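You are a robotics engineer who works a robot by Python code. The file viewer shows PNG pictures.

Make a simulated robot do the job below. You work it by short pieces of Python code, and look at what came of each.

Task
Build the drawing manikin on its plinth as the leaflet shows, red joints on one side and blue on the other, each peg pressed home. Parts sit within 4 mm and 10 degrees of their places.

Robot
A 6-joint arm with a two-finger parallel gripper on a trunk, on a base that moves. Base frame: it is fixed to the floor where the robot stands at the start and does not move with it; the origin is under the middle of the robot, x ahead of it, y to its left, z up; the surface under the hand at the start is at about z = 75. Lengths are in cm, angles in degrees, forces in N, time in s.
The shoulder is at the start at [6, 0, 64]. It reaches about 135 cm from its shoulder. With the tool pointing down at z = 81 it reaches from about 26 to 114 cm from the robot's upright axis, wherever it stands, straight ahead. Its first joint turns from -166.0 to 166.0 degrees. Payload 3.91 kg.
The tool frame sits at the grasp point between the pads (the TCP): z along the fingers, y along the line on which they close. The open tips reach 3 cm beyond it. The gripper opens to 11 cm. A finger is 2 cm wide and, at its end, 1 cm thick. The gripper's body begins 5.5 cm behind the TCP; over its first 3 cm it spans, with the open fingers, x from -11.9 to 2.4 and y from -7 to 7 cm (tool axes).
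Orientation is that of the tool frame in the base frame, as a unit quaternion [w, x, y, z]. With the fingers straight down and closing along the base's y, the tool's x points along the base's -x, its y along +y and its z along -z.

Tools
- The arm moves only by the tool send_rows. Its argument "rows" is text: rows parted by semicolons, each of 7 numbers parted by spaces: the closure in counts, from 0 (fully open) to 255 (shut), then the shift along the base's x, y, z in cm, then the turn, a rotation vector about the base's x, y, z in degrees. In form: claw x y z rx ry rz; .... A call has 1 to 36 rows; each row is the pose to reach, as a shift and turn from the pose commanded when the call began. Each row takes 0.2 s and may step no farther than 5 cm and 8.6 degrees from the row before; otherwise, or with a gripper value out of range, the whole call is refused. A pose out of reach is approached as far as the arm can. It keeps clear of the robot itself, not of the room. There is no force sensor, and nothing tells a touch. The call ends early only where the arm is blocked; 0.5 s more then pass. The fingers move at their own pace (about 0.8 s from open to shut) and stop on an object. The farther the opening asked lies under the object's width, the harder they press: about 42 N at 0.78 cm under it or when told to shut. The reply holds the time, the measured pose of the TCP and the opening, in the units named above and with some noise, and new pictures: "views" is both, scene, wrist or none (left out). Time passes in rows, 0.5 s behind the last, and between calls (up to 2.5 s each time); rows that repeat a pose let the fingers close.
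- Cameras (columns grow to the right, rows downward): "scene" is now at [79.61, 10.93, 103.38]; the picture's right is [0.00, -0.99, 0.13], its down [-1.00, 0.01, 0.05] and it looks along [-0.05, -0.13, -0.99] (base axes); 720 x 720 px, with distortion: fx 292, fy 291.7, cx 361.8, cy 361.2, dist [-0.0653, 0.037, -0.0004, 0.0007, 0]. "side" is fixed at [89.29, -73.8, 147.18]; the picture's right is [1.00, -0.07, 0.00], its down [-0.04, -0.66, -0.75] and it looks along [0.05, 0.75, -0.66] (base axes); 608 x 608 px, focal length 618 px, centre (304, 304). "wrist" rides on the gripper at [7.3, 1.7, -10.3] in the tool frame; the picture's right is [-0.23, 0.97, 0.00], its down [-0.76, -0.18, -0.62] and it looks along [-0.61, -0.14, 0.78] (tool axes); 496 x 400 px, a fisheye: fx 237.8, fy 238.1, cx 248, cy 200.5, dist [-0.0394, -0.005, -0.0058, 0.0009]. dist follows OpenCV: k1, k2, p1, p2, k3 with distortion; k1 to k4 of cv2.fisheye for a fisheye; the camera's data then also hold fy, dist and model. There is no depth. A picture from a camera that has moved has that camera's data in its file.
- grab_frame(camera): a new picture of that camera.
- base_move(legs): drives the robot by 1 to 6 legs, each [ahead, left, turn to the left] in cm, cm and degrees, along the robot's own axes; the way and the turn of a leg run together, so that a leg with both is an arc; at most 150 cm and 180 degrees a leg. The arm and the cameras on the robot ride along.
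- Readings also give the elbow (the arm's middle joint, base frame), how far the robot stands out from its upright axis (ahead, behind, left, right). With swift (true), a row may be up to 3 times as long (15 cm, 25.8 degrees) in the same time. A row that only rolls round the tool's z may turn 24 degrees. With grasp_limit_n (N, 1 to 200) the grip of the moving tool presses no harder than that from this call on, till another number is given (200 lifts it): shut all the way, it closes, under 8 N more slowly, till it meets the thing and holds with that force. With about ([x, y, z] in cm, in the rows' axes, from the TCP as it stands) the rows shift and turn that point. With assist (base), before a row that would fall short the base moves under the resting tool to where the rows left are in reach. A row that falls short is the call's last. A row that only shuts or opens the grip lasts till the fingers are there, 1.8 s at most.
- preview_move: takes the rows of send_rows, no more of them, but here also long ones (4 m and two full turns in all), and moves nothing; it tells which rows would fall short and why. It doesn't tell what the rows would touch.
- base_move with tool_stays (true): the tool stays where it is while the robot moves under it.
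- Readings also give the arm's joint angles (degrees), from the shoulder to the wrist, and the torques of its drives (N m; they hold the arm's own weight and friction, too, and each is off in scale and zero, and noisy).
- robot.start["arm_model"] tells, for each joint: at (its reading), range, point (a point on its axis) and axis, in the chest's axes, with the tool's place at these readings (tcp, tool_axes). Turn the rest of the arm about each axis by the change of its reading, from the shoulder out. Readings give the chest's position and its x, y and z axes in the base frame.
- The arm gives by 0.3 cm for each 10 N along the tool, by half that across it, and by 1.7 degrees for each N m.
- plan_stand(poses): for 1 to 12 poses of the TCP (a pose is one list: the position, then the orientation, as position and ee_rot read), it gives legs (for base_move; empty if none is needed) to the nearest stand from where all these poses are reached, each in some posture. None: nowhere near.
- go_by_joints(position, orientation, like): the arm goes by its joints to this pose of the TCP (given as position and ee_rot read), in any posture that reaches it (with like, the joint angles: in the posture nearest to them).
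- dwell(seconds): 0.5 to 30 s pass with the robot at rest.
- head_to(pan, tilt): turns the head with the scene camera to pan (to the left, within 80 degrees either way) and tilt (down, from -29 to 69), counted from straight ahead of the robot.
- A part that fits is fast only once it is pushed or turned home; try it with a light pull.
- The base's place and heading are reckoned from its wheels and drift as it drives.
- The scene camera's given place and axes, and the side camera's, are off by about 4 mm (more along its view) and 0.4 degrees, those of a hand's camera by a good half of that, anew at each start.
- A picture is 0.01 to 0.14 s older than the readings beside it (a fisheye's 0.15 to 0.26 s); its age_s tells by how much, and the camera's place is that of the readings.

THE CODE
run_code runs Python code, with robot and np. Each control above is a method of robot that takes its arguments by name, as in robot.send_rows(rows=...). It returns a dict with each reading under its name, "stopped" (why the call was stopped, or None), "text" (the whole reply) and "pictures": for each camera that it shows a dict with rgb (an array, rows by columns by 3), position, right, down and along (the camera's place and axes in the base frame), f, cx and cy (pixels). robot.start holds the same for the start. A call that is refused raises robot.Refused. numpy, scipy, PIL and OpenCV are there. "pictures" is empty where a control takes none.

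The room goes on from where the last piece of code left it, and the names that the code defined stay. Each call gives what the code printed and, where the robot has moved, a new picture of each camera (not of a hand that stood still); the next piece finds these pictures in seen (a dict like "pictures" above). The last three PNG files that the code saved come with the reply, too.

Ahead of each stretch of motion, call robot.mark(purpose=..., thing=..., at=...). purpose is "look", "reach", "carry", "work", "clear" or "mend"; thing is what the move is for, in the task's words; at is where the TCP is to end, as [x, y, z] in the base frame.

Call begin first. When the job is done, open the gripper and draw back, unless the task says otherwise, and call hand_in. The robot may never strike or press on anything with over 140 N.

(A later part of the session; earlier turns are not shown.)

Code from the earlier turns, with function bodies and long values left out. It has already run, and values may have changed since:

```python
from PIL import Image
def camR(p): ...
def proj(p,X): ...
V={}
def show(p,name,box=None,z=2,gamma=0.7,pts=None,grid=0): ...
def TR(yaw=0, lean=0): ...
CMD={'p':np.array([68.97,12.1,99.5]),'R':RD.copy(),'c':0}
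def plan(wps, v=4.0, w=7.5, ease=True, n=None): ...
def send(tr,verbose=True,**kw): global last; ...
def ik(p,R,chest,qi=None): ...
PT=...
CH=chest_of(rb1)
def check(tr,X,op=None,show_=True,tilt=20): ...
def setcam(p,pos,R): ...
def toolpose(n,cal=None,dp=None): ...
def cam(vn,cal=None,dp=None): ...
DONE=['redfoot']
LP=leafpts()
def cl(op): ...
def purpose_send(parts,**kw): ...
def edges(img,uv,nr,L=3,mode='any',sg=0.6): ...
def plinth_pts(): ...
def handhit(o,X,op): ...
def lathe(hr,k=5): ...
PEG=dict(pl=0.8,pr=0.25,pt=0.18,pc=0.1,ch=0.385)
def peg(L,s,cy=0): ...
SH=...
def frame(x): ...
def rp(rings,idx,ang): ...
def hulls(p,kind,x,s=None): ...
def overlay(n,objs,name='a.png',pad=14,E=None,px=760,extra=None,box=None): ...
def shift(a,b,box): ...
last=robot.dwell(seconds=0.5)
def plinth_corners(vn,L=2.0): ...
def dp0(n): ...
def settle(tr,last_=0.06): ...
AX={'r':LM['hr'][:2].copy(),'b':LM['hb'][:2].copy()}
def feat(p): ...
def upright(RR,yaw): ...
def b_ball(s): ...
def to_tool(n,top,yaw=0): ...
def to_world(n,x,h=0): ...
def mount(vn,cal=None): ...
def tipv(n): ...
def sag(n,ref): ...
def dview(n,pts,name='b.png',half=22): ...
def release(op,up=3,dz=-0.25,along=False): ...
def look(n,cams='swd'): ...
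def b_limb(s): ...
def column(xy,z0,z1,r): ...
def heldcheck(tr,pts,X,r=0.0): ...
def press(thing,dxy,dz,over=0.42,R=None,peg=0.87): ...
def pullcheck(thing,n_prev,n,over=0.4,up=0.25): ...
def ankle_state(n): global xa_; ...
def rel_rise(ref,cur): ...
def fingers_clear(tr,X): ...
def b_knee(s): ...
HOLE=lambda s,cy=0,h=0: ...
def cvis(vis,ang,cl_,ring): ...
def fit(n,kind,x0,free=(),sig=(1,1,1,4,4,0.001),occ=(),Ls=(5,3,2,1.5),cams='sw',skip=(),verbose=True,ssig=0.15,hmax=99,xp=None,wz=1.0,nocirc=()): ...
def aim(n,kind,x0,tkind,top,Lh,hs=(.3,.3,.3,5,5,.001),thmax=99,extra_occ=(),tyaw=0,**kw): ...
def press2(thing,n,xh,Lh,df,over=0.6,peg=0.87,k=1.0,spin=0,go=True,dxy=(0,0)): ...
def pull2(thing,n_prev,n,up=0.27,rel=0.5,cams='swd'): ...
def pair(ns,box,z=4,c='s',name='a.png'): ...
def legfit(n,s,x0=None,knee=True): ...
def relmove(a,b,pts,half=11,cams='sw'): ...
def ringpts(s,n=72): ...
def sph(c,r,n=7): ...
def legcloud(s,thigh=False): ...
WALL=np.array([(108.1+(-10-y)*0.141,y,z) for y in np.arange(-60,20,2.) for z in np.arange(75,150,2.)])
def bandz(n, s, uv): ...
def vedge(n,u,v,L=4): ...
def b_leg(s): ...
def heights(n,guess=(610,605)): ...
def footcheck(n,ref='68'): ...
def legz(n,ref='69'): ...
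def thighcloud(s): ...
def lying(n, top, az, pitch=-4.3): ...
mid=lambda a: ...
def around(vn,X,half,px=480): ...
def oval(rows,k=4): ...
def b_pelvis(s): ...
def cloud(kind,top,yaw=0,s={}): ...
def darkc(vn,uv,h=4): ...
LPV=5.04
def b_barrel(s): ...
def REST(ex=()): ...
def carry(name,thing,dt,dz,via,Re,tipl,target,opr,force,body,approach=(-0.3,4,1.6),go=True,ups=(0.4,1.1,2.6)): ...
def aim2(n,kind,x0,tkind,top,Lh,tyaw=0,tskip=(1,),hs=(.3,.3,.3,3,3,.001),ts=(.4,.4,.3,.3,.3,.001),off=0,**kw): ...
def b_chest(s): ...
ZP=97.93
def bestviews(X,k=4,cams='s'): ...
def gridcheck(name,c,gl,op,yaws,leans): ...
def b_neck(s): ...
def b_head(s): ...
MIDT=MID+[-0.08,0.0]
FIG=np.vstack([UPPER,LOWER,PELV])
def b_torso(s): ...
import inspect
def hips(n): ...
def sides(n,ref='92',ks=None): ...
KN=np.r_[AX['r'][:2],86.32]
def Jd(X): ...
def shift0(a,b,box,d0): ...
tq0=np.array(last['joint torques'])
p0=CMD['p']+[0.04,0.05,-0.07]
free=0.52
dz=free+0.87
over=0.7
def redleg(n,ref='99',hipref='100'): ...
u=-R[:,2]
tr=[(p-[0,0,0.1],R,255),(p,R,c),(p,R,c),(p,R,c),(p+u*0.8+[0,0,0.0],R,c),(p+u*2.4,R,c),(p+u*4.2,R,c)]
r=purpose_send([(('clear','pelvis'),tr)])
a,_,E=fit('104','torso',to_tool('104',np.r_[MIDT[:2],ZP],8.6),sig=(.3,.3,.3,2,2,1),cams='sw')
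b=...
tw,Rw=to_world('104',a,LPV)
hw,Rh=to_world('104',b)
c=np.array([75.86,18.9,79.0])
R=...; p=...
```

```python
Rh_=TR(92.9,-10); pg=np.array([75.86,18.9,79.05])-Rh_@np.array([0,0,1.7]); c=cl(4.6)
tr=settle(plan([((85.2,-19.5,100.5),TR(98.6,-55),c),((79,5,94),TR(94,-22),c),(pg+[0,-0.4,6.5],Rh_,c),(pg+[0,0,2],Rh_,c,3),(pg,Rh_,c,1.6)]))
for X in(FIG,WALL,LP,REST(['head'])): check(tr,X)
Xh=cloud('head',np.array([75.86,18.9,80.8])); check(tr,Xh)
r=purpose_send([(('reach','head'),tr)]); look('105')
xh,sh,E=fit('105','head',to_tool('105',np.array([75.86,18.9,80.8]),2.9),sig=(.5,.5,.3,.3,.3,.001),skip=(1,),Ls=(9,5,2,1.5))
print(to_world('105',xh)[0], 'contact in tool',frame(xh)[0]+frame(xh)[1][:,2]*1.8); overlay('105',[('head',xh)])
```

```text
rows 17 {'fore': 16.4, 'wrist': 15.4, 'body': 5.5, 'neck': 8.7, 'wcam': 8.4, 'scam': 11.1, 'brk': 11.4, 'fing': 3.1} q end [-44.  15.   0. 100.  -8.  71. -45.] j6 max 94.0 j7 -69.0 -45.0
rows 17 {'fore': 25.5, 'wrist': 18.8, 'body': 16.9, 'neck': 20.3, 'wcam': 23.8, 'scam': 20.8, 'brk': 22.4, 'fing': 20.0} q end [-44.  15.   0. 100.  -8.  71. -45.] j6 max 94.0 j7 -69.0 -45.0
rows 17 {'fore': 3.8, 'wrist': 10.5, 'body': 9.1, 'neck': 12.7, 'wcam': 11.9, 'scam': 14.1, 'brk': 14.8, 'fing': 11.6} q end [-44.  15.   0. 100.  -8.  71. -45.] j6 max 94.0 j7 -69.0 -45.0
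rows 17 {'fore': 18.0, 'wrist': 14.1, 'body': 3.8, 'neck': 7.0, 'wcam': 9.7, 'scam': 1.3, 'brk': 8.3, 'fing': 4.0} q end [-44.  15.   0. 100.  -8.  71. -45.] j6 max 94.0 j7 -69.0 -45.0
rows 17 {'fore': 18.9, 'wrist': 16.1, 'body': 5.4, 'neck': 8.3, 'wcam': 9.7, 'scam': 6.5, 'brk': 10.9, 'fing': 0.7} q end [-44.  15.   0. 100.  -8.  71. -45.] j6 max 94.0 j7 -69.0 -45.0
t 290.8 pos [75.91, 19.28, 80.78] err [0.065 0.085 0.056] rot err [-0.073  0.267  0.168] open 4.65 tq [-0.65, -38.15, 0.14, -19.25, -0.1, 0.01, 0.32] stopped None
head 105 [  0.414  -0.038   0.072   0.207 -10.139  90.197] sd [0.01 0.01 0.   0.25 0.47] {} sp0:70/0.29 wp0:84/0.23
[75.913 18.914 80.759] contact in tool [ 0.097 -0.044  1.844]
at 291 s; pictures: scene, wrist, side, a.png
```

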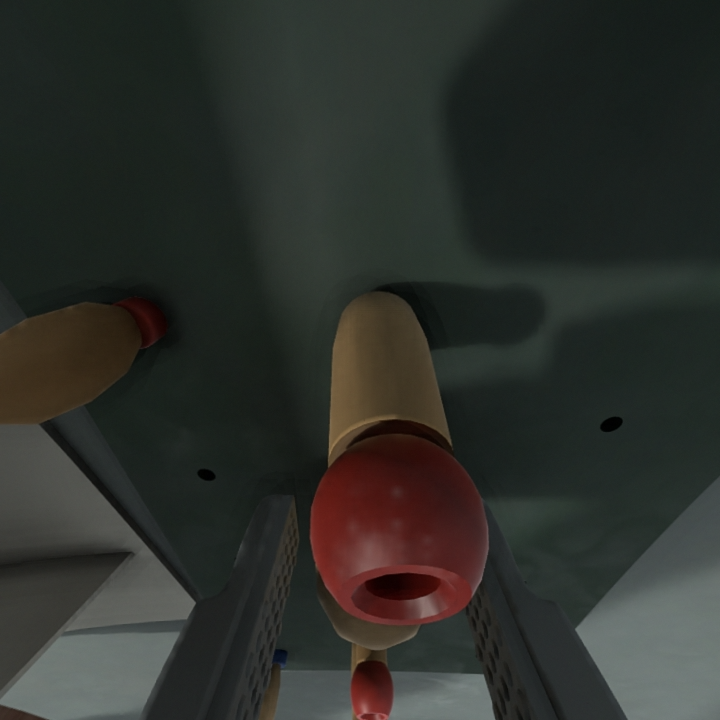

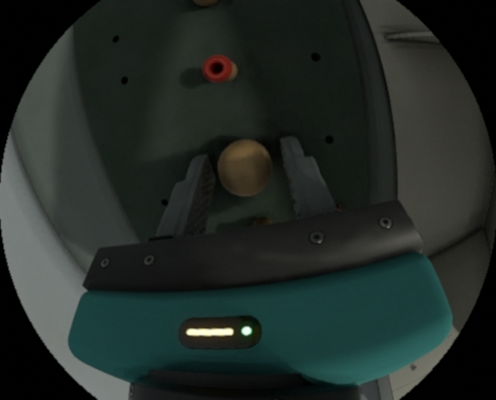

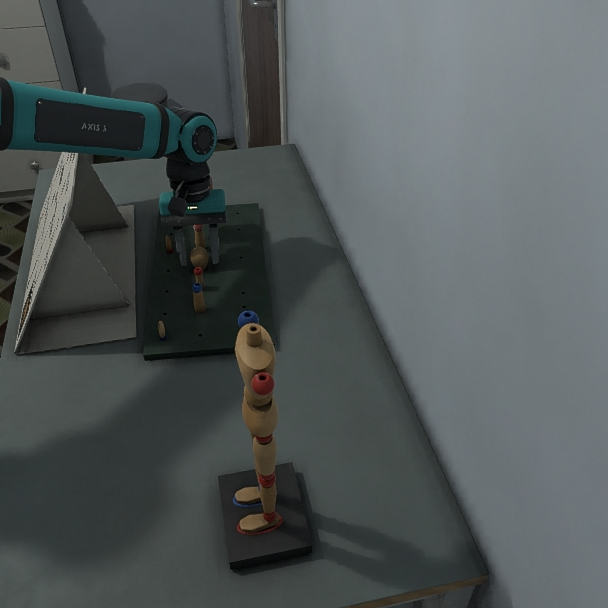

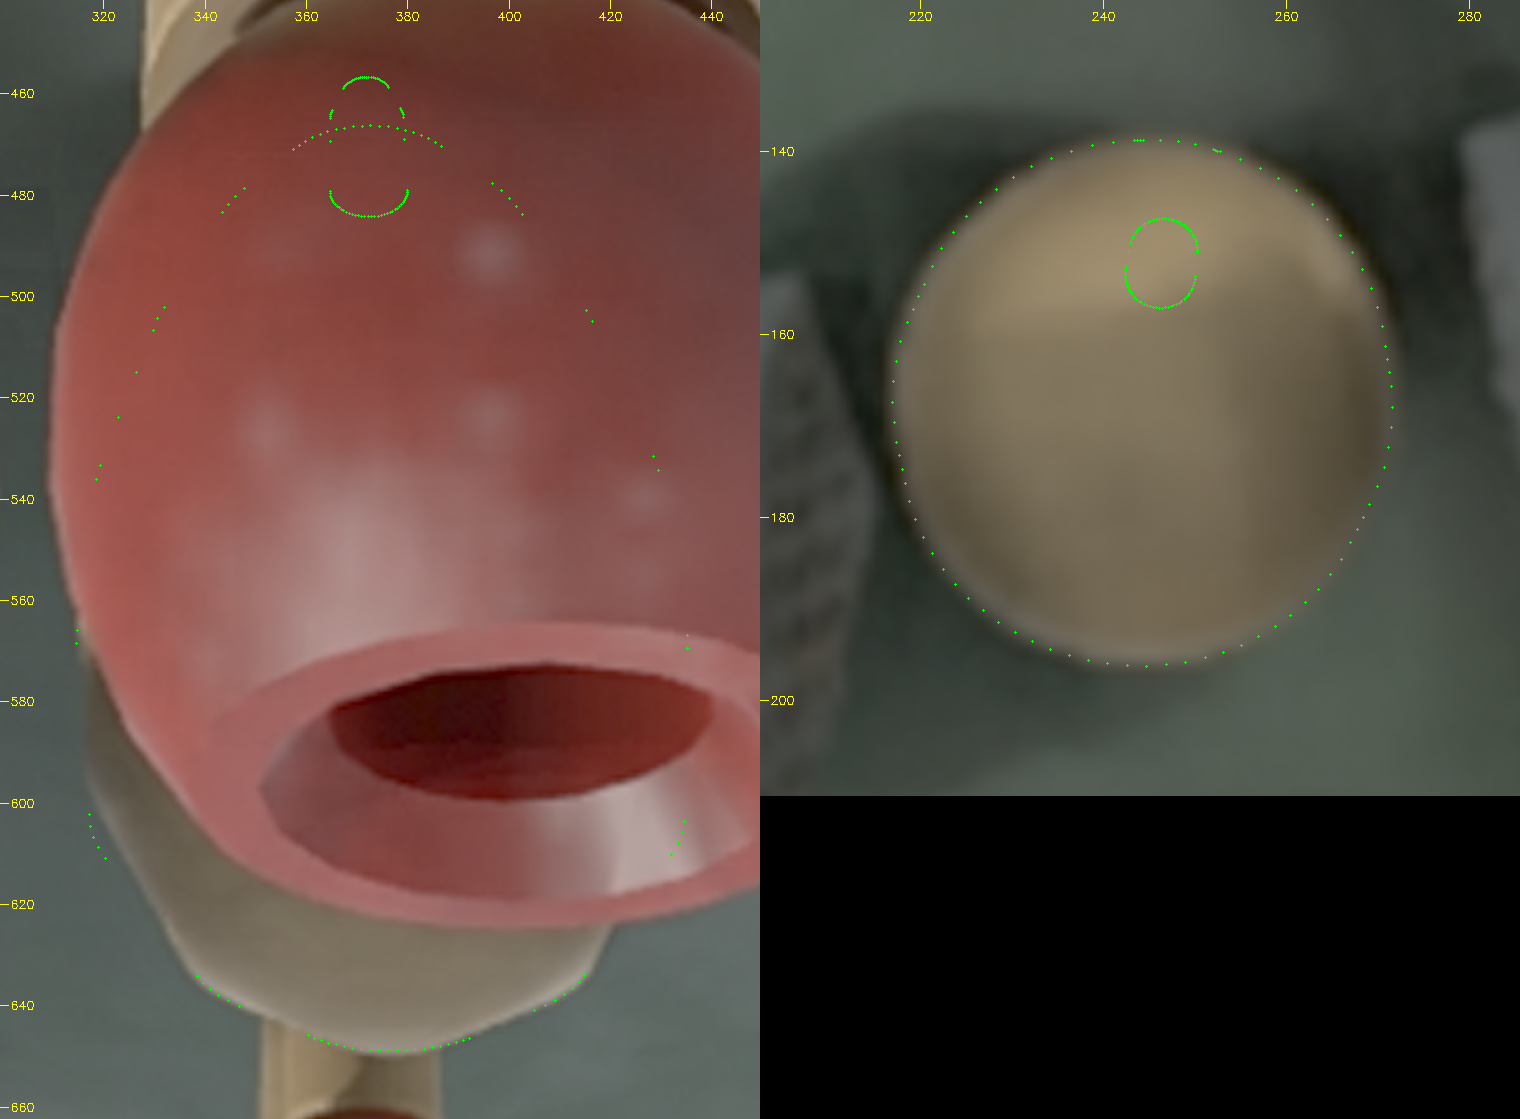

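```python
tt,RR=frame(xh); dt=np.array([0.05,-0.04,0.0]); tipl=tt+RR[:,2]*5.22-dt; tipl[1]=0
Re=TR(98.6,-10); tgt=np.r_[MIDT[:2]+[0,0.05],107.8+0.75]
tr=carry('head','head',dt,0,[(np.array([0.1,-0.6,5.0]),None),(np.array([81,-4,104.]),TR(96,-10)),(np.array([86,-21,115.]),Re)],Re,tipl,tgt,(2.9,3.4),22,FIG)
look('106')
xh6=xh.copy(); xh6[:3]-=dt; xh6[1]=0
xh6,xa6,df=aim2('106','head',xh6,'neck',np.r_[MIDT[:2],107.8],5.22,tyaw=8.6)
```

```text
rows 28 {'fore': 22.2, 'wrist': 21.9, 'body': 11.2, 'neck': 14.2, 'wcam': 15.7, 'scam': 10.6, 'brk': 16.7, 'fing': 2.9} q end [   0.    3.    0.   80.  -10.   95. -100.] j6 max 98.0 j7 -100.0 -45.0
rows 28 {'fore': 25.4, 'wrist': 19.1, 'body': 16.4, 'neck': 19.8, 'wcam': 23.3, 'scam': 20.3, 'brk': 21.9, 'fing': 20.5} q end [   0.    3.    0.   80.  -10.   95. -100.] j6 max 98.0 j7 -100.0 -45.0
rows 28 {'fore': 3.9, 'wrist': 10.6, 'body': 9.1, 'neck': 12.7, 'wcam': 12.0, 'scam': 13.8, 'brk': 14.8, 'fing': 12.1} q end [   0.    3.    0.   80.  -10.   95. -100.] j6 max 98.0 j7 -100.0 -45.0
rows 28 {'fore': 18.1, 'wrist': 14.1, 'body': 3.8, 'neck': 7.1, 'wcam': 9.7, 'scam': 1.3, 'brk': 8.3, 'fing': 3.7} q end [   0.    3.    0.   80.  -10.   95. -100.] j6 max 98.0 j7 -100.0 -45.0
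held [np.float64(0.7), np.float64(4.5)] target [ 86.96  -31.12  113.778]
t 293.1 pos [75.88, 19.27, 80.76] err [-0.008  0.122  0.027] rot err [-0.152  0.499  0.064] open 3.16 tq [-0.66, -38.48, -0.01, -19.66, -0.12, 0.19, 0.33] stopped None
t 298.4 pos [87.04, -31.2, 113.79] err [ 0.08  -0.08   0.012] rot err [0.108 0.545 0.314] open 3.16 tq [-1.5, -26.11, -0.03, -20.07, -0.18, -0.13, 0.35] stopped None
head 106 [  0.442   0.021  -0.002   0.567 -12.189  90.197] sd [0.01 0.01 0.   0.18 0.3 ] {} sp0:141/0.37 sp1:29/0.98 wp0:71/0.39
neck 106 [ -1.126   0.008   5.262   0.335 -23.777  90.327] sd [0.13 0.01 0.18 0.3  1.1 ] {} sp0:29/0.20 sc0:3/0.17 sc1:7/0.57
tip [ 87.081 -31.492 108.681] hole [ 86.976 -31.073 108.442] diff [ 0.105 -0.419  0.238] axis [-0.003  0.041 -0.999] yaw 8.7 8.5
at 298 s; pictures: scene, wrist, side, a.png
```

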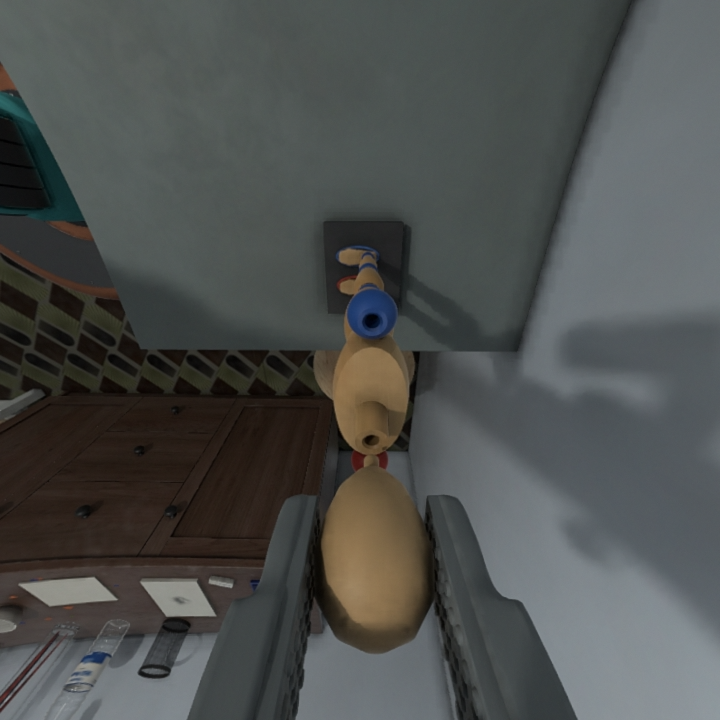

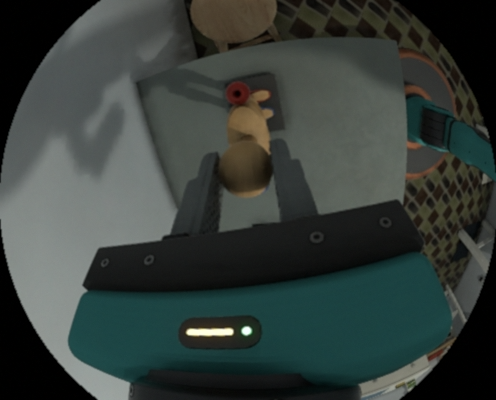

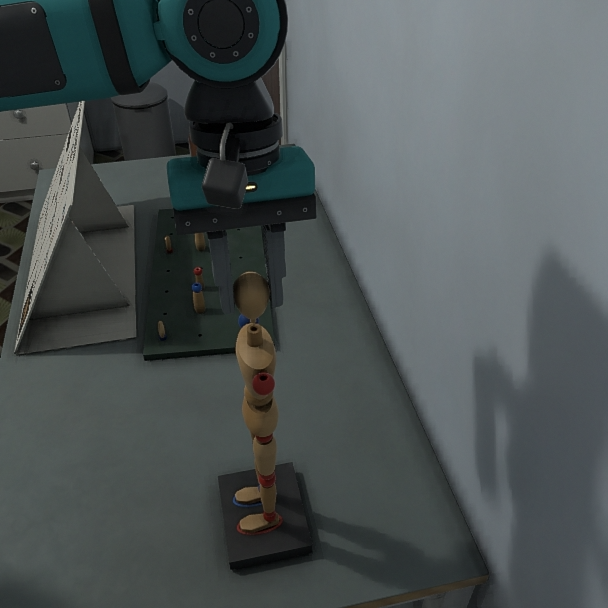

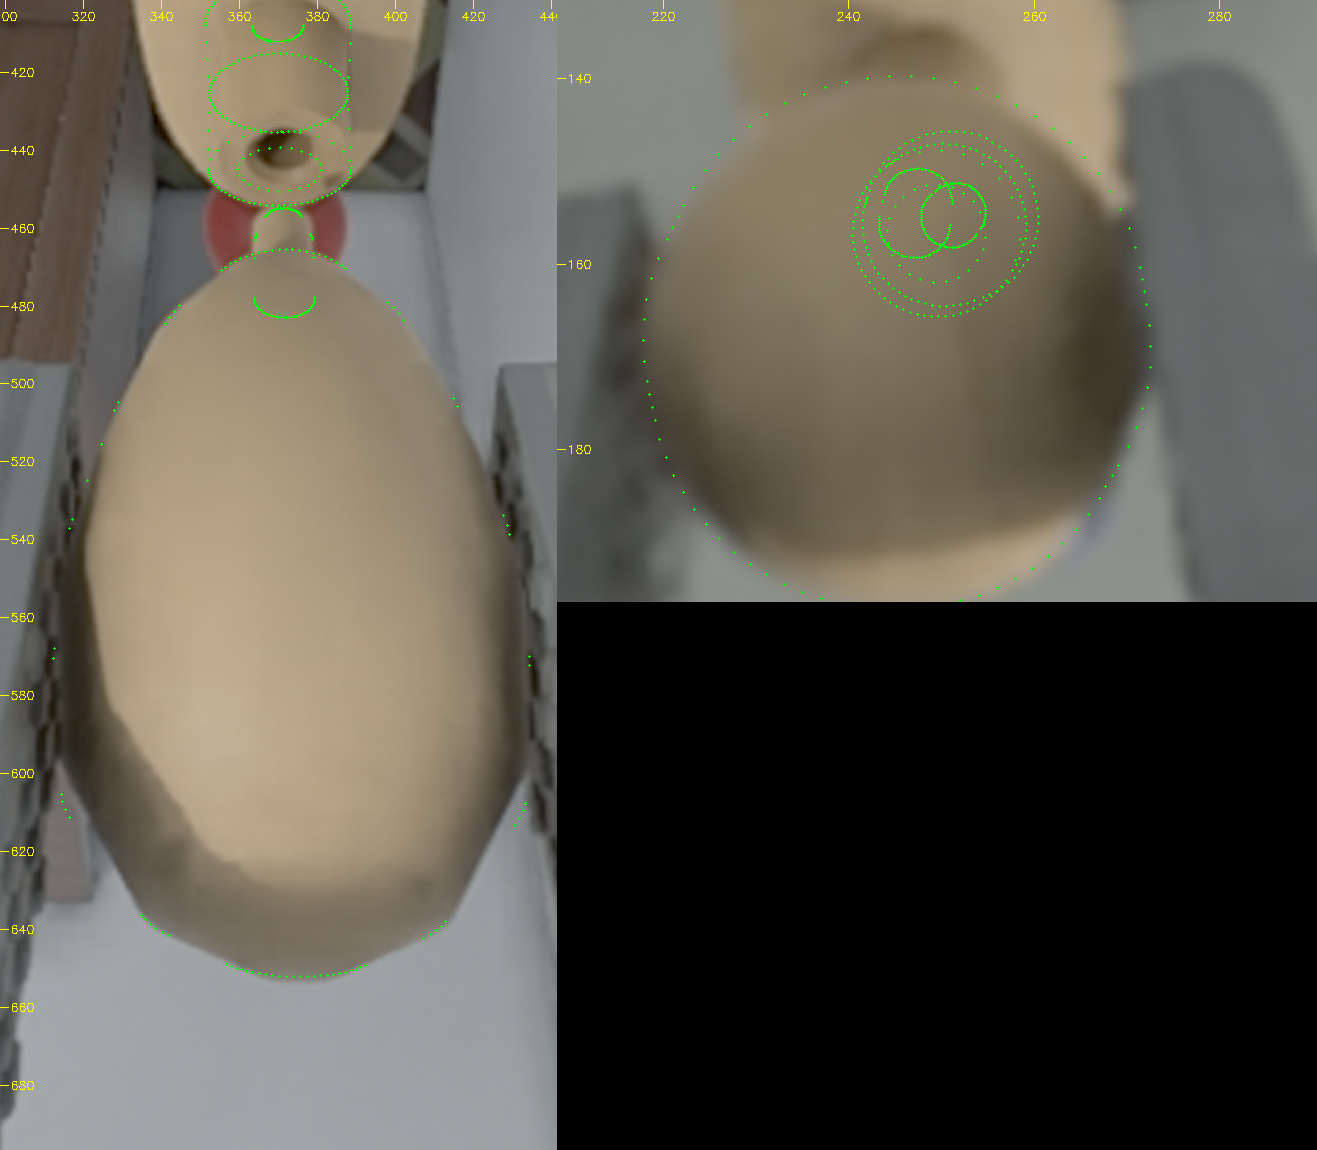

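```python
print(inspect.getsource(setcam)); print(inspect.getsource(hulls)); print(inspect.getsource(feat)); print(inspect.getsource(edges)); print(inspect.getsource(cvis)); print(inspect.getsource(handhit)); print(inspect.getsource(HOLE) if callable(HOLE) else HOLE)
DC={}
def camT(vn,cal=None):
    if vn[0]=='d':
        p=cam(vn); t,R=toolpose(vn[1:]); return setcam(p,R.T@(p['position']-t)+DC.get(vn,0),R.T@camR(p))
    return setcam(V[vn],*mount(vn,cal))
def b_bust(s):
    C={**PEG,**SH['chest'][1]}; pc,cc=b_chest(C); o=s['o']; dn=lambda rings:[(a,b,h+o,c,d) for a,b,h,c,d in rings]; N=SH['neck'][1]
    return [dn(x) for x in pc[:3]]+[lathe([(0,N['r0']),(o*.5,N['r1']),(o,N['r2'])],4)],[((0,0,0,.398,.398),'all','sd'),(dn([cc[1][0]])[0],'near','sw'),(dn([cc[2][0]])[0],'all','swd'),(dn([cc[3][0]])[0],'all','swd')]
SH['bust']=(b_bust,dict(o=1.705))
xf=to_tool('106',np.r_[MIDT[:2],107.8],8.6)
xf,sf,E=fit('106','bust',xf,sig=(.4,.4,.4,.2,.2,1),occ=[('head',xh6)],Ls=(6,4,2,1.5),free=('o',),ssig=0.05)
print(to_world('106',xf)[0],to_world('106',xf)[1][:,2])
overlay('106',[('bust',xf,sf),('head',xh6)])
```

```text
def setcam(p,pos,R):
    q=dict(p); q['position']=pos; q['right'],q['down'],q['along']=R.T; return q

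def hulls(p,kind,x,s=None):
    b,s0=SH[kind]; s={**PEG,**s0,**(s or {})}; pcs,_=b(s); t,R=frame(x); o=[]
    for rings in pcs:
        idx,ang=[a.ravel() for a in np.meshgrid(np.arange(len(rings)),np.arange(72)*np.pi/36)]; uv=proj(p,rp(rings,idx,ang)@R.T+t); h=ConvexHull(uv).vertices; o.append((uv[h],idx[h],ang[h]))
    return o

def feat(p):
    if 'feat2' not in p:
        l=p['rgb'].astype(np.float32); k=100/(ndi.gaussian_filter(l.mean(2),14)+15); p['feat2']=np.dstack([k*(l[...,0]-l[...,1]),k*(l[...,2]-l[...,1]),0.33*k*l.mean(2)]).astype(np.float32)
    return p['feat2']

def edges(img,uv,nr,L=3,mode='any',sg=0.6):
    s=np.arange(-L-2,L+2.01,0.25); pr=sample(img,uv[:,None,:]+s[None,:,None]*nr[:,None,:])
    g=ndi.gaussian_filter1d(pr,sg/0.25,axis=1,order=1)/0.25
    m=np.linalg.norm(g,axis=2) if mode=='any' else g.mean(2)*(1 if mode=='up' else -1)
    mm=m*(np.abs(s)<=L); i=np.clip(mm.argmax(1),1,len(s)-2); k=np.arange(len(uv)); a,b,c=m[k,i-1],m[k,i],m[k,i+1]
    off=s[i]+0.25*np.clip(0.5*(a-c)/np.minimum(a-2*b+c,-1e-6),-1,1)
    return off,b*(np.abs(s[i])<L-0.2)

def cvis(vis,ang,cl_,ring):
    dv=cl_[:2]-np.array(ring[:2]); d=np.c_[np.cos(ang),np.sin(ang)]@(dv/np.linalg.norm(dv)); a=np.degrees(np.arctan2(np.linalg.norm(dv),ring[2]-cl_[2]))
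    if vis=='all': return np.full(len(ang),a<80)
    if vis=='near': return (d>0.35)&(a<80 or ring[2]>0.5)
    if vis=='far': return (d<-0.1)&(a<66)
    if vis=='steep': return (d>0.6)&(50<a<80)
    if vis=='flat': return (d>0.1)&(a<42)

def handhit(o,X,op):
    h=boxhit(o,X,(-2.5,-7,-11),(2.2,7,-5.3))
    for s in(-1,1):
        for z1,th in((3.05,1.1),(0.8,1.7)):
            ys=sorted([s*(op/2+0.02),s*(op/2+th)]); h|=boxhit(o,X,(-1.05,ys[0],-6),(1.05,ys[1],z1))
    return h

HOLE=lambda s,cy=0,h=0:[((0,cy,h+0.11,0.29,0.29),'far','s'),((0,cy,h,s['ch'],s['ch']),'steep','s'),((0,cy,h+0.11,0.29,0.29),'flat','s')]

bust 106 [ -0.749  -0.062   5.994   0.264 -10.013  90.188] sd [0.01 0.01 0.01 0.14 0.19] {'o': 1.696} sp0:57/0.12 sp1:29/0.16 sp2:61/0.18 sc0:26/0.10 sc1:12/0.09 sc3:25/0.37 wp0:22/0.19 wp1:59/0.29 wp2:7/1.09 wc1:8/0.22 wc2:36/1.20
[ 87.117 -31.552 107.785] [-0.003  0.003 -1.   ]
at 298 s; pictures: a.png
```

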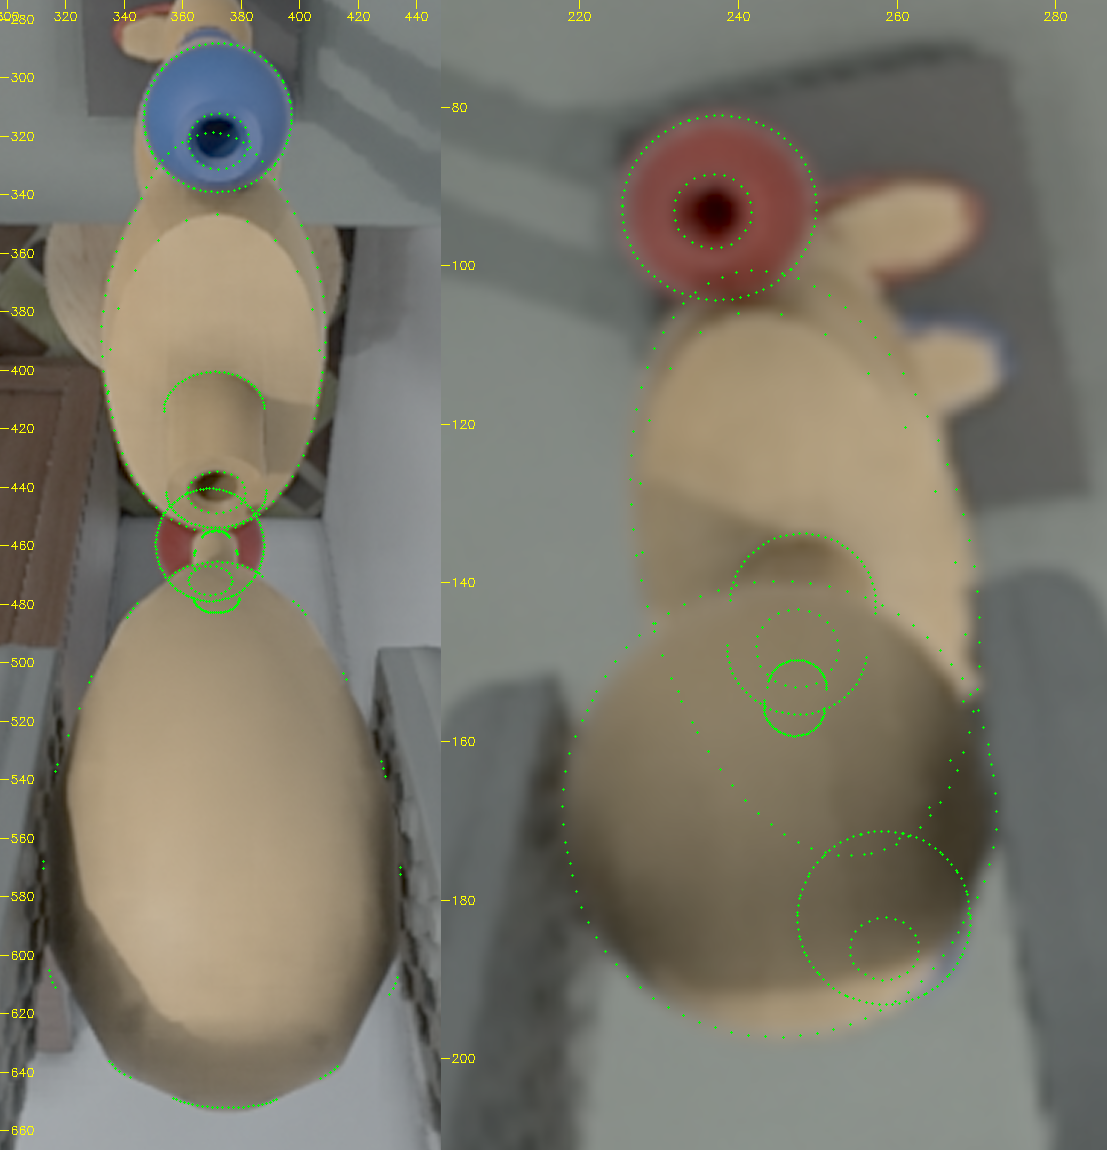

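```python
def sidecal(n,kind,x,occ=(),**kw):
    DC['d'+n]=np.zeros(3)
    for it in range(2):
        p=camT('d'+n); b,s0=SH[kind]
        xs,_,E=fit(n,kind,x,sig=(.4,.4,.4,.002,.002,.002),cams='d',occ=occ,Ls=(4,3,2) if it==0 else (2,2),verbose=(it==1),**kw)
        d=xs[:3]-x[:3]; ray_=x[:3]-p['position']; L=np.linalg.norm(ray_); ray_/=L
        # keep only the shift across the ray, at the middle of the part
        mid=frame(x)[0]+frame(x)[1][:,2]*2.5; rm=(mid-p['position'])/np.linalg.norm(mid-p['position']); DC['d'+n]=DC['d'+n]-(d-rm*(d@rm))
    return DC['d'+n]
def overlay3(n,objs,box,name='a.png',px=560,cams='swd',pad=8):
    o=[]
    for c in cams:
        p=camT(c+n); pts=[]
        for kind,x,*s in objs:
            s=s[0] if s else {}; pts+=[h[0] for h in hulls(p,kind,x,s)]; t,R=frame(x)
            for ring,vis,cs in SH[kind][0]({**PEG,**SH[kind][1],**s})[1]: pts.append(proj(p,rp([ring],np.zeros(24,int),np.arange(24)*np.pi/12)@R.T+t))
        pts=np.vstack(pts); b_=proj(p,box); lo=np.floor(b_.min(0)-pad); hi=np.ceil(b_.max(0)+pad); z=min(1000/(hi[1]-lo[1]),px/(hi[0]-lo[0]),14)
        o.append(show(V[c+n],None,(*lo,*hi),z,0.55,pts=pts,grid=20))
    H=max(a.shape[0] for a in o); Image.fromarray(np.hstack([np.pad(a,((0,H-a.shape[0]),(0,0),(0,0))) for a in o])).save(name)
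def boxof(x,h0,h1,r):
    t,R=frame(x); return np.array([t+R@[a,b,h] for a in(-r,r) for b in(-r,r) for h in(h0,h1)])
print(sidecal('106','bust',xf,occ=[('head',xh6)]))
for cams in('sw','sd','swd'):
    x_,_,E=fit('106','head',xh6,sig=(.3,.3,.3,3,3,.001),cams=cams,Ls=(3,2,1.5)); tw,Rw=to_world('106',x_,5.22); print(cams,'diff',tw-to_world('106',xf)[0],'axis',Rw[:,2])
overlay3('106',[('bust',xf,sf),('head',x_)],boxof(x_,0,8,1.5))
```

```text
bust 106 [ -0.704  -0.058   5.961   0.264 -10.013  90.188] sd [0.12 0.01 0.09 0.   0.  ] {} dp0:59/0.20 dp1:20/0.12 dp2:26/0.26 dc0:25/0.60 dc2:17/0.34
[ 0.032 -0.021  0.042]
head 106 [  0.442   0.023  -0.002   0.601 -12.191  90.197] sd [0.01 0.01 0.   0.18 0.3 ] {} sp0:139/0.38 sp1:28/0.97 wp0:71/0.38
sw diff [-0.034  0.061  0.895] axis [-0.003  0.041 -0.999]
head 106 [  0.511  -0.004   0.021   0.099 -13.192  90.197] sd [0.03 0.01 0.01 0.21 0.51] {} sp0:133/0.39 sp1:32/0.73 dp0:69/0.57 dp1:7/0.53
sd diff [-0.055  0.076  0.889] axis [-0.014  0.057 -0.998]
head 106 [  0.434   0.019  -0.003   0.547 -11.932  90.197] sd [0.01 0.01 0.   0.18 0.28] {} sp0:141/0.34 sp1:22/0.94 wp0:72/0.42 dp0:75/0.56 dp1:8/0.42
swd diff [-0.033  0.045  0.894] axis [-0.003  0.037 -0.999]
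at 298 s; pictures: a.png
```

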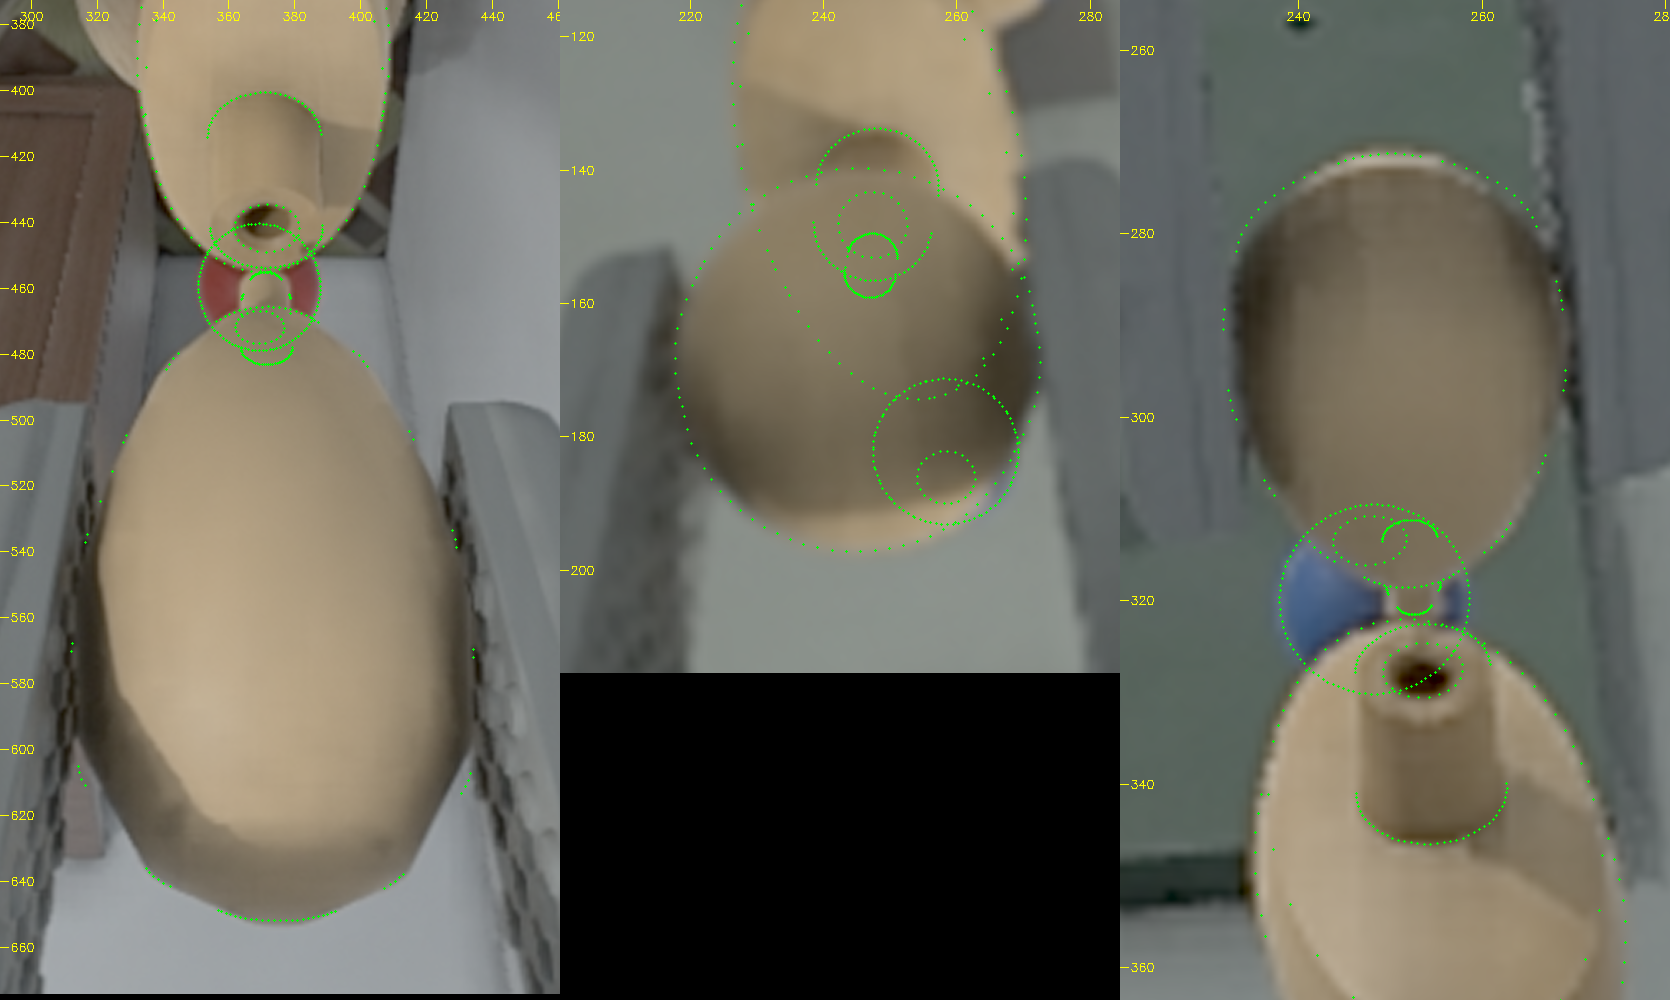

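```python
tq0=np.array(last['joint torques']); xh6=x_
r=press2('head','106',xh6,5.22,np.array([-0.03,0.0,0.89]),over=0.58,k=0); look('107'); print('dtq',np.array(r['joint torques'])-tq0)
def sway(n,ref='106'):
    o=[]
    for k,b_,X in(('rsh',(249,368,276,396),np.r_[87.66,-35.77,104.9]),('hip',(252,430,275,445),np.r_[AX['r'][:2],94.2]),('knee',(255,469,279,488),KN)):
        try: s,cc=shift0(V['d'+ref],V['d'+n],b_,(0,0)); o.append('%s px %s xy %s (%.2f)'%(k,s.round(2),np.linalg.solve(Jd(X)[:,:2],s).round(3),cc))
        except Exception: o.append(k+' fail')
    print('sway',n,'vs',ref,*o)
sway('106','104'); sway('107')
def seat(n,hk,xh,L,fk_,top,tyaw=8.6,off=0,hs=(.3,.3,.3,3,3,.001),fs=(.4,.4,.4,.3,.3,1),cams='sw',**kw):
    a,_,E=fit(n,hk,xh,sig=hs,Ls=(4,2,1.5),cams=cams,**kw)
    b,_,E=fit(n,fk_,to_tool(n,top,tyaw),sig=fs,occ=[(hk,a)],Ls=(6,4,2,1.5))
    tw,Rw=to_world(n,a,L); hw,Rh=to_world(n,b); hw=hw+Rh@(np.zeros(3)+off); print('diff',tw-hw,'hole',hw,'axis',Rw[:,2],'fig axis',Rh[:,2]); return a,b,tw-hw
a,b,d=seat('107','head',xh6,5.22,'bust',np.r_[87.1,-31.55,107.8],skip=(1,))
overlay3('107',[('bust',b),('head',a)],boxof(a,0,8,1.5))
```

```text
t 300.2 pos [86.81, -31.14, 112.07] err [-0.18 -0.02  0.62] rot err [-0.108  0.278  0.247] open 3.16 tq [-1.47, -15.12, -0.03, -12.04, 0.45, 0.01, 0.4] stopped None
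dtq [ 0.03 10.99  0.    8.03  0.63  0.14  0.05]
sway 106 vs 104 rsh px [ 0.65 -0.08] xy [0.059 0.005] (0.97) hip px [ 0.29 -0.02] xy [0.03 0.  ] (0.99) knee px [-0.05 -0.03] xy [-0.006  0.005] (0.99)
sway 107 vs 106 rsh px [-1.5  -0.14] xy [-0.134  0.026] (0.98) hip px [-0.67 -0.17] xy [-0.069  0.026] (0.99) knee px [-0.09 -0.08] xy [-0.01   0.011] (0.99)
head 107 [  0.382  -0.005  -0.017  -0.146 -10.611  90.197] sd [0.02 0.01 0.01 0.24 0.45] {} sp0:133/0.39 wp0:74/0.48
bust 107 [-0.398 -0.024  4.318  0.255 -9.962 90.17 ] sd [0.01 0.01 0.01 0.2  0.13] {} sp0:59/0.17 sp2:61/0.26 sc1:10/0.10 sc3:25/0.33 wp0:25/0.25 wp1:60/0.35 wp2:37/0.12 wc1:5/0.47 wc2:36/1.20 wc3:14/1.11
diff [-0.042  0.035 -0.815] hole [ 86.887 -31.508 107.798] axis [-0.009  0.01  -1.   ] fig axis [-0. -0. -1.]
at 300 s; pictures: scene, wrist, side, a.png
```

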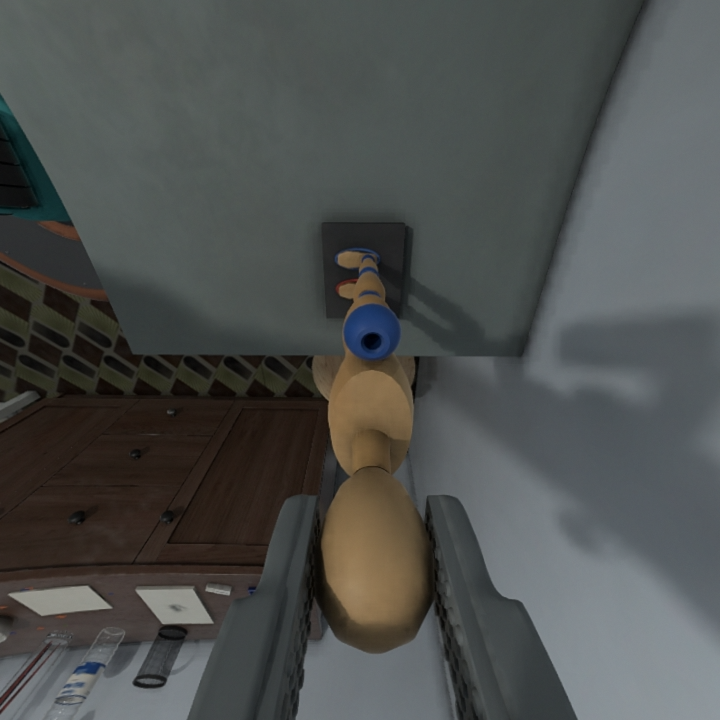

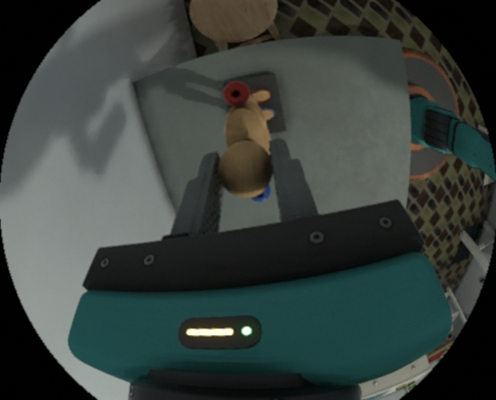

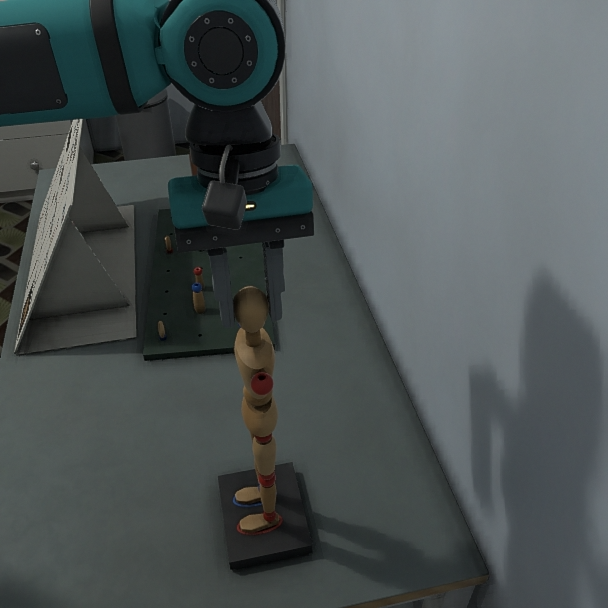

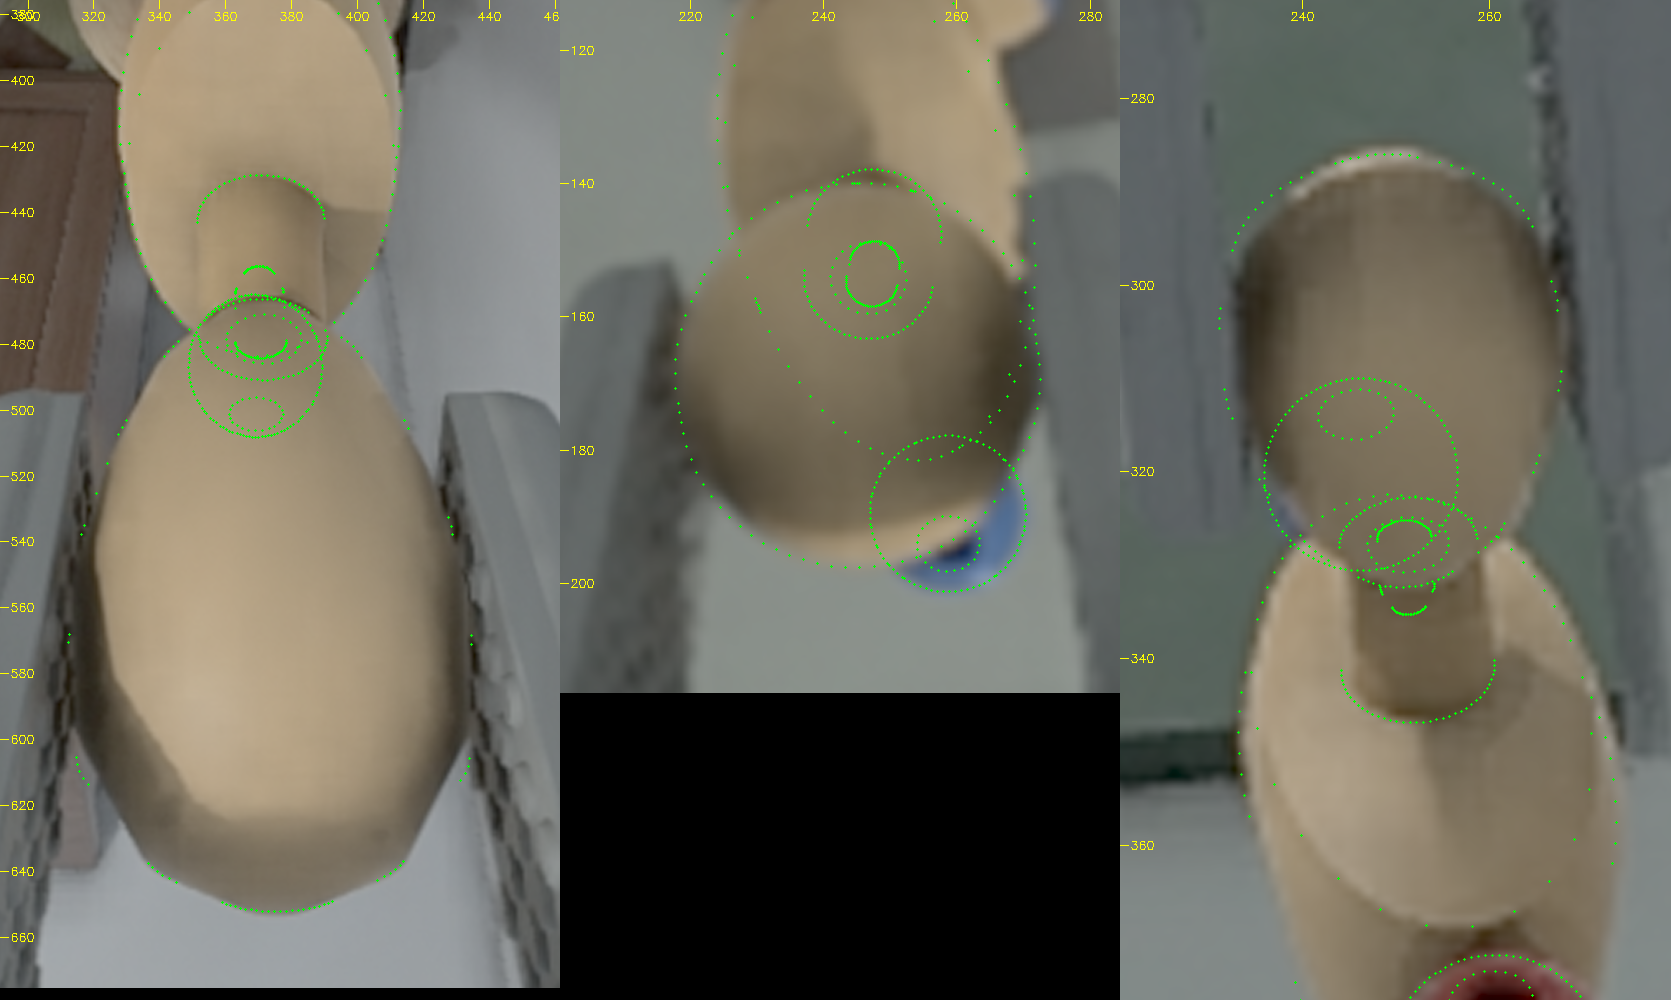

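```python
R=CMD['R']; pP=CMD['p'].copy()
robot.mark(purpose='work',thing='head',at=[float(x) for x in (pP+[0,0,0.7]).round(1)])
r=send([(pP+[0,0,z],R,255) for z in(0.45,0.62)]); look('108'); print('dtq',np.array(r['joint torques'])-tq0); sway('108'); 
a,b,d=seat('108','head',a,5.22,'bust',np.r_[87.1,-31.55,107.8],skip=(1,))
```

```text
t 300.9 pos [86.85, -31.28, 112.09] err [-0.14 -0.16  0.02] rot err [0.108 0.545 0.314] open 3.16 tq [-0.68, -24.36, -0.15, -19.83, -0.01, 0.02, 0.34] stopped None
dtq [ 0.82  1.75 -0.12  0.24  0.17  0.15 -0.01]
sway 108 vs 106 rsh px [-0.78 -0.3 ] xy [-0.069  0.041] (0.97) hip px [-0.4  -0.14] xy [-0.041  0.02 ] (0.99) knee px [-0.1  -0.08] xy [-0.01   0.011] (0.99)
head 108 [  0.378  -0.001  -0.02   -0.048 -10.31   90.197] sd [0.02 0.01 0.01 0.24 0.43] {} sp0:134/0.41 wp0:77/0.50
bust 108 [-0.384 -0.018  4.311  0.396 -9.903 90.172] sd [0.01 0.01 0.01 0.21 0.14] {} sp0:57/0.14 sp2:61/0.27 sc1:10/0.12 sc3:22/0.37 wp0:25/0.35 wp1:60/0.33 wp2:37/0.17 wc1:6/0.35 wc2:36/1.20 wc3:14/1.12
diff [-0.033  0.028 -0.822] hole [ 86.955 -31.579 107.806] axis [-0.01   0.007 -1.   ] fig axis [-0.001  0.001 -1.   ]
at 301 s; pictures: scene, wrist, side
```

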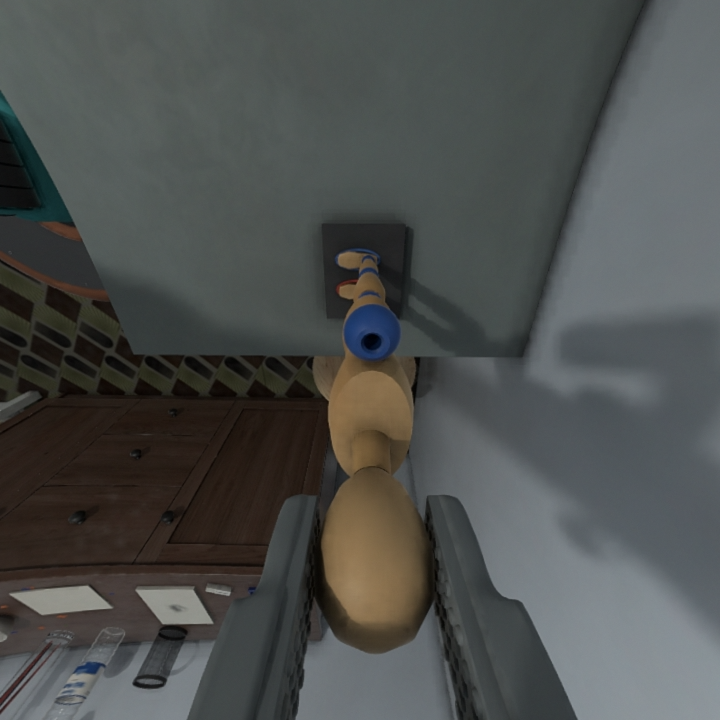

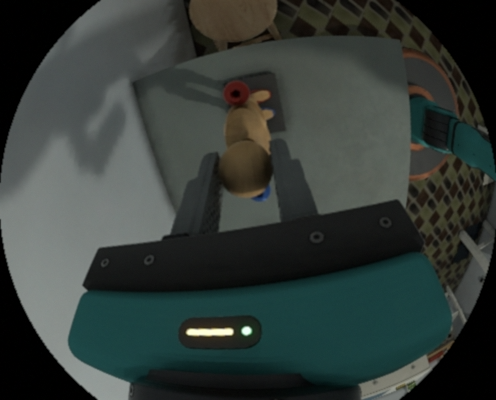

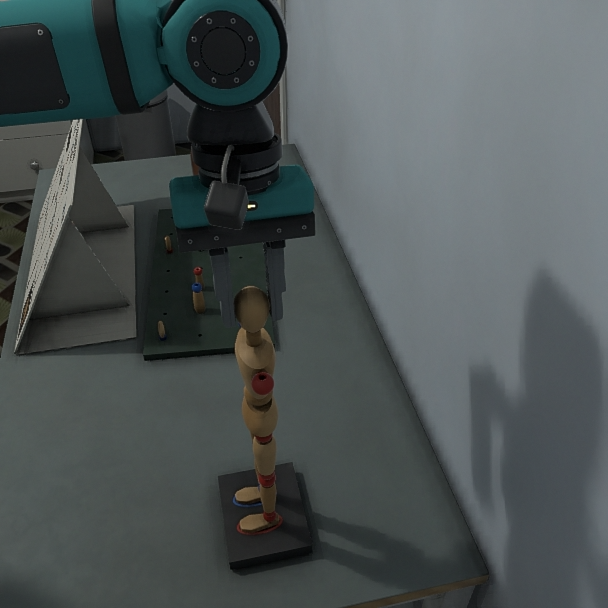

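```python
tq1=np.array(last['joint torques'])
robot.mark(purpose='work',thing='head',at=[float(x) for x in (pP+[0,0,0.77]).round(1)])
r=send([(pP+[0,0,0.77],R,255)]); look('109'); print('dtq',np.array(r['joint torques'])-tq1); sway('109'); sway('109','108')
a,b,d=seat('109','head',a,5.22,'bust',np.r_[87.1,-31.55,107.8],skip=(1,))
print('plinth shift in scene',shift(V['s108'],V['s109'],(310,210,350,330)))
Image.fromarray(np.hstack([show(V['d'+n],None,(235,420,292,535),8,0.55,grid=10) for n in ['108','109']])).save('a.png')
```

```text
t 301.5 pos [87.01, -31.03, 112.2] err [ 0.02  0.09 -0.02] rot err [0.108 0.545 0.314] open 3.16 tq [-0.97, -26.68, 0.06, -20.84, -0.22, -0.13, 0.3] stopped None
dtq [-0.29 -2.32  0.21 -1.01 -0.21 -0.15 -0.04]
sway 109 vs 106 rsh px [-1.11 -1.99] xy [-0.095  0.245] (0.98) hip px [-0.53 -1.24] xy [-0.052  0.163] (0.99) knee px [-0.24 -0.65] xy [-0.025  0.086] (0.99)
sway 109 vs 108 rsh px [-0.31 -1.74] xy [-0.024  0.21 ] (0.98) hip px [-0.18 -1.09] xy [-0.016  0.14 ] (0.99) knee px [-0.15 -0.56] xy [-0.015  0.074] (0.99)
head 109 [  0.386   0.005  -0.019   0.071 -10.566  90.197] sd [0.02 0.01 0.01 0.24 0.47] {} sp0:131/0.44 wp0:74/0.48
bust 109 [-0.388 -0.02   4.315  0.352 -9.64  90.181] sd [0.01 0.01 0.01 0.22 0.14] {} sp0:57/0.15 sp2:61/0.27 sc1:10/0.19 sc3:26/0.36 wp0:25/0.25 wp1:62/0.30 wp2:37/0.12 wc1:7/0.29 wc2:36/1.19 wc3:13/1.11
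diff [-0.031  0.04  -0.817] hole [ 86.934 -31.457 107.899] axis [-0.008  0.012 -1.   ] fig axis [-0.001 -0.003 -1.   ]
plinth shift in scene (array([0.27, 0.61], dtype=float32), 0.985)
at 301 s; pictures: scene, wrist, side, a.png
```

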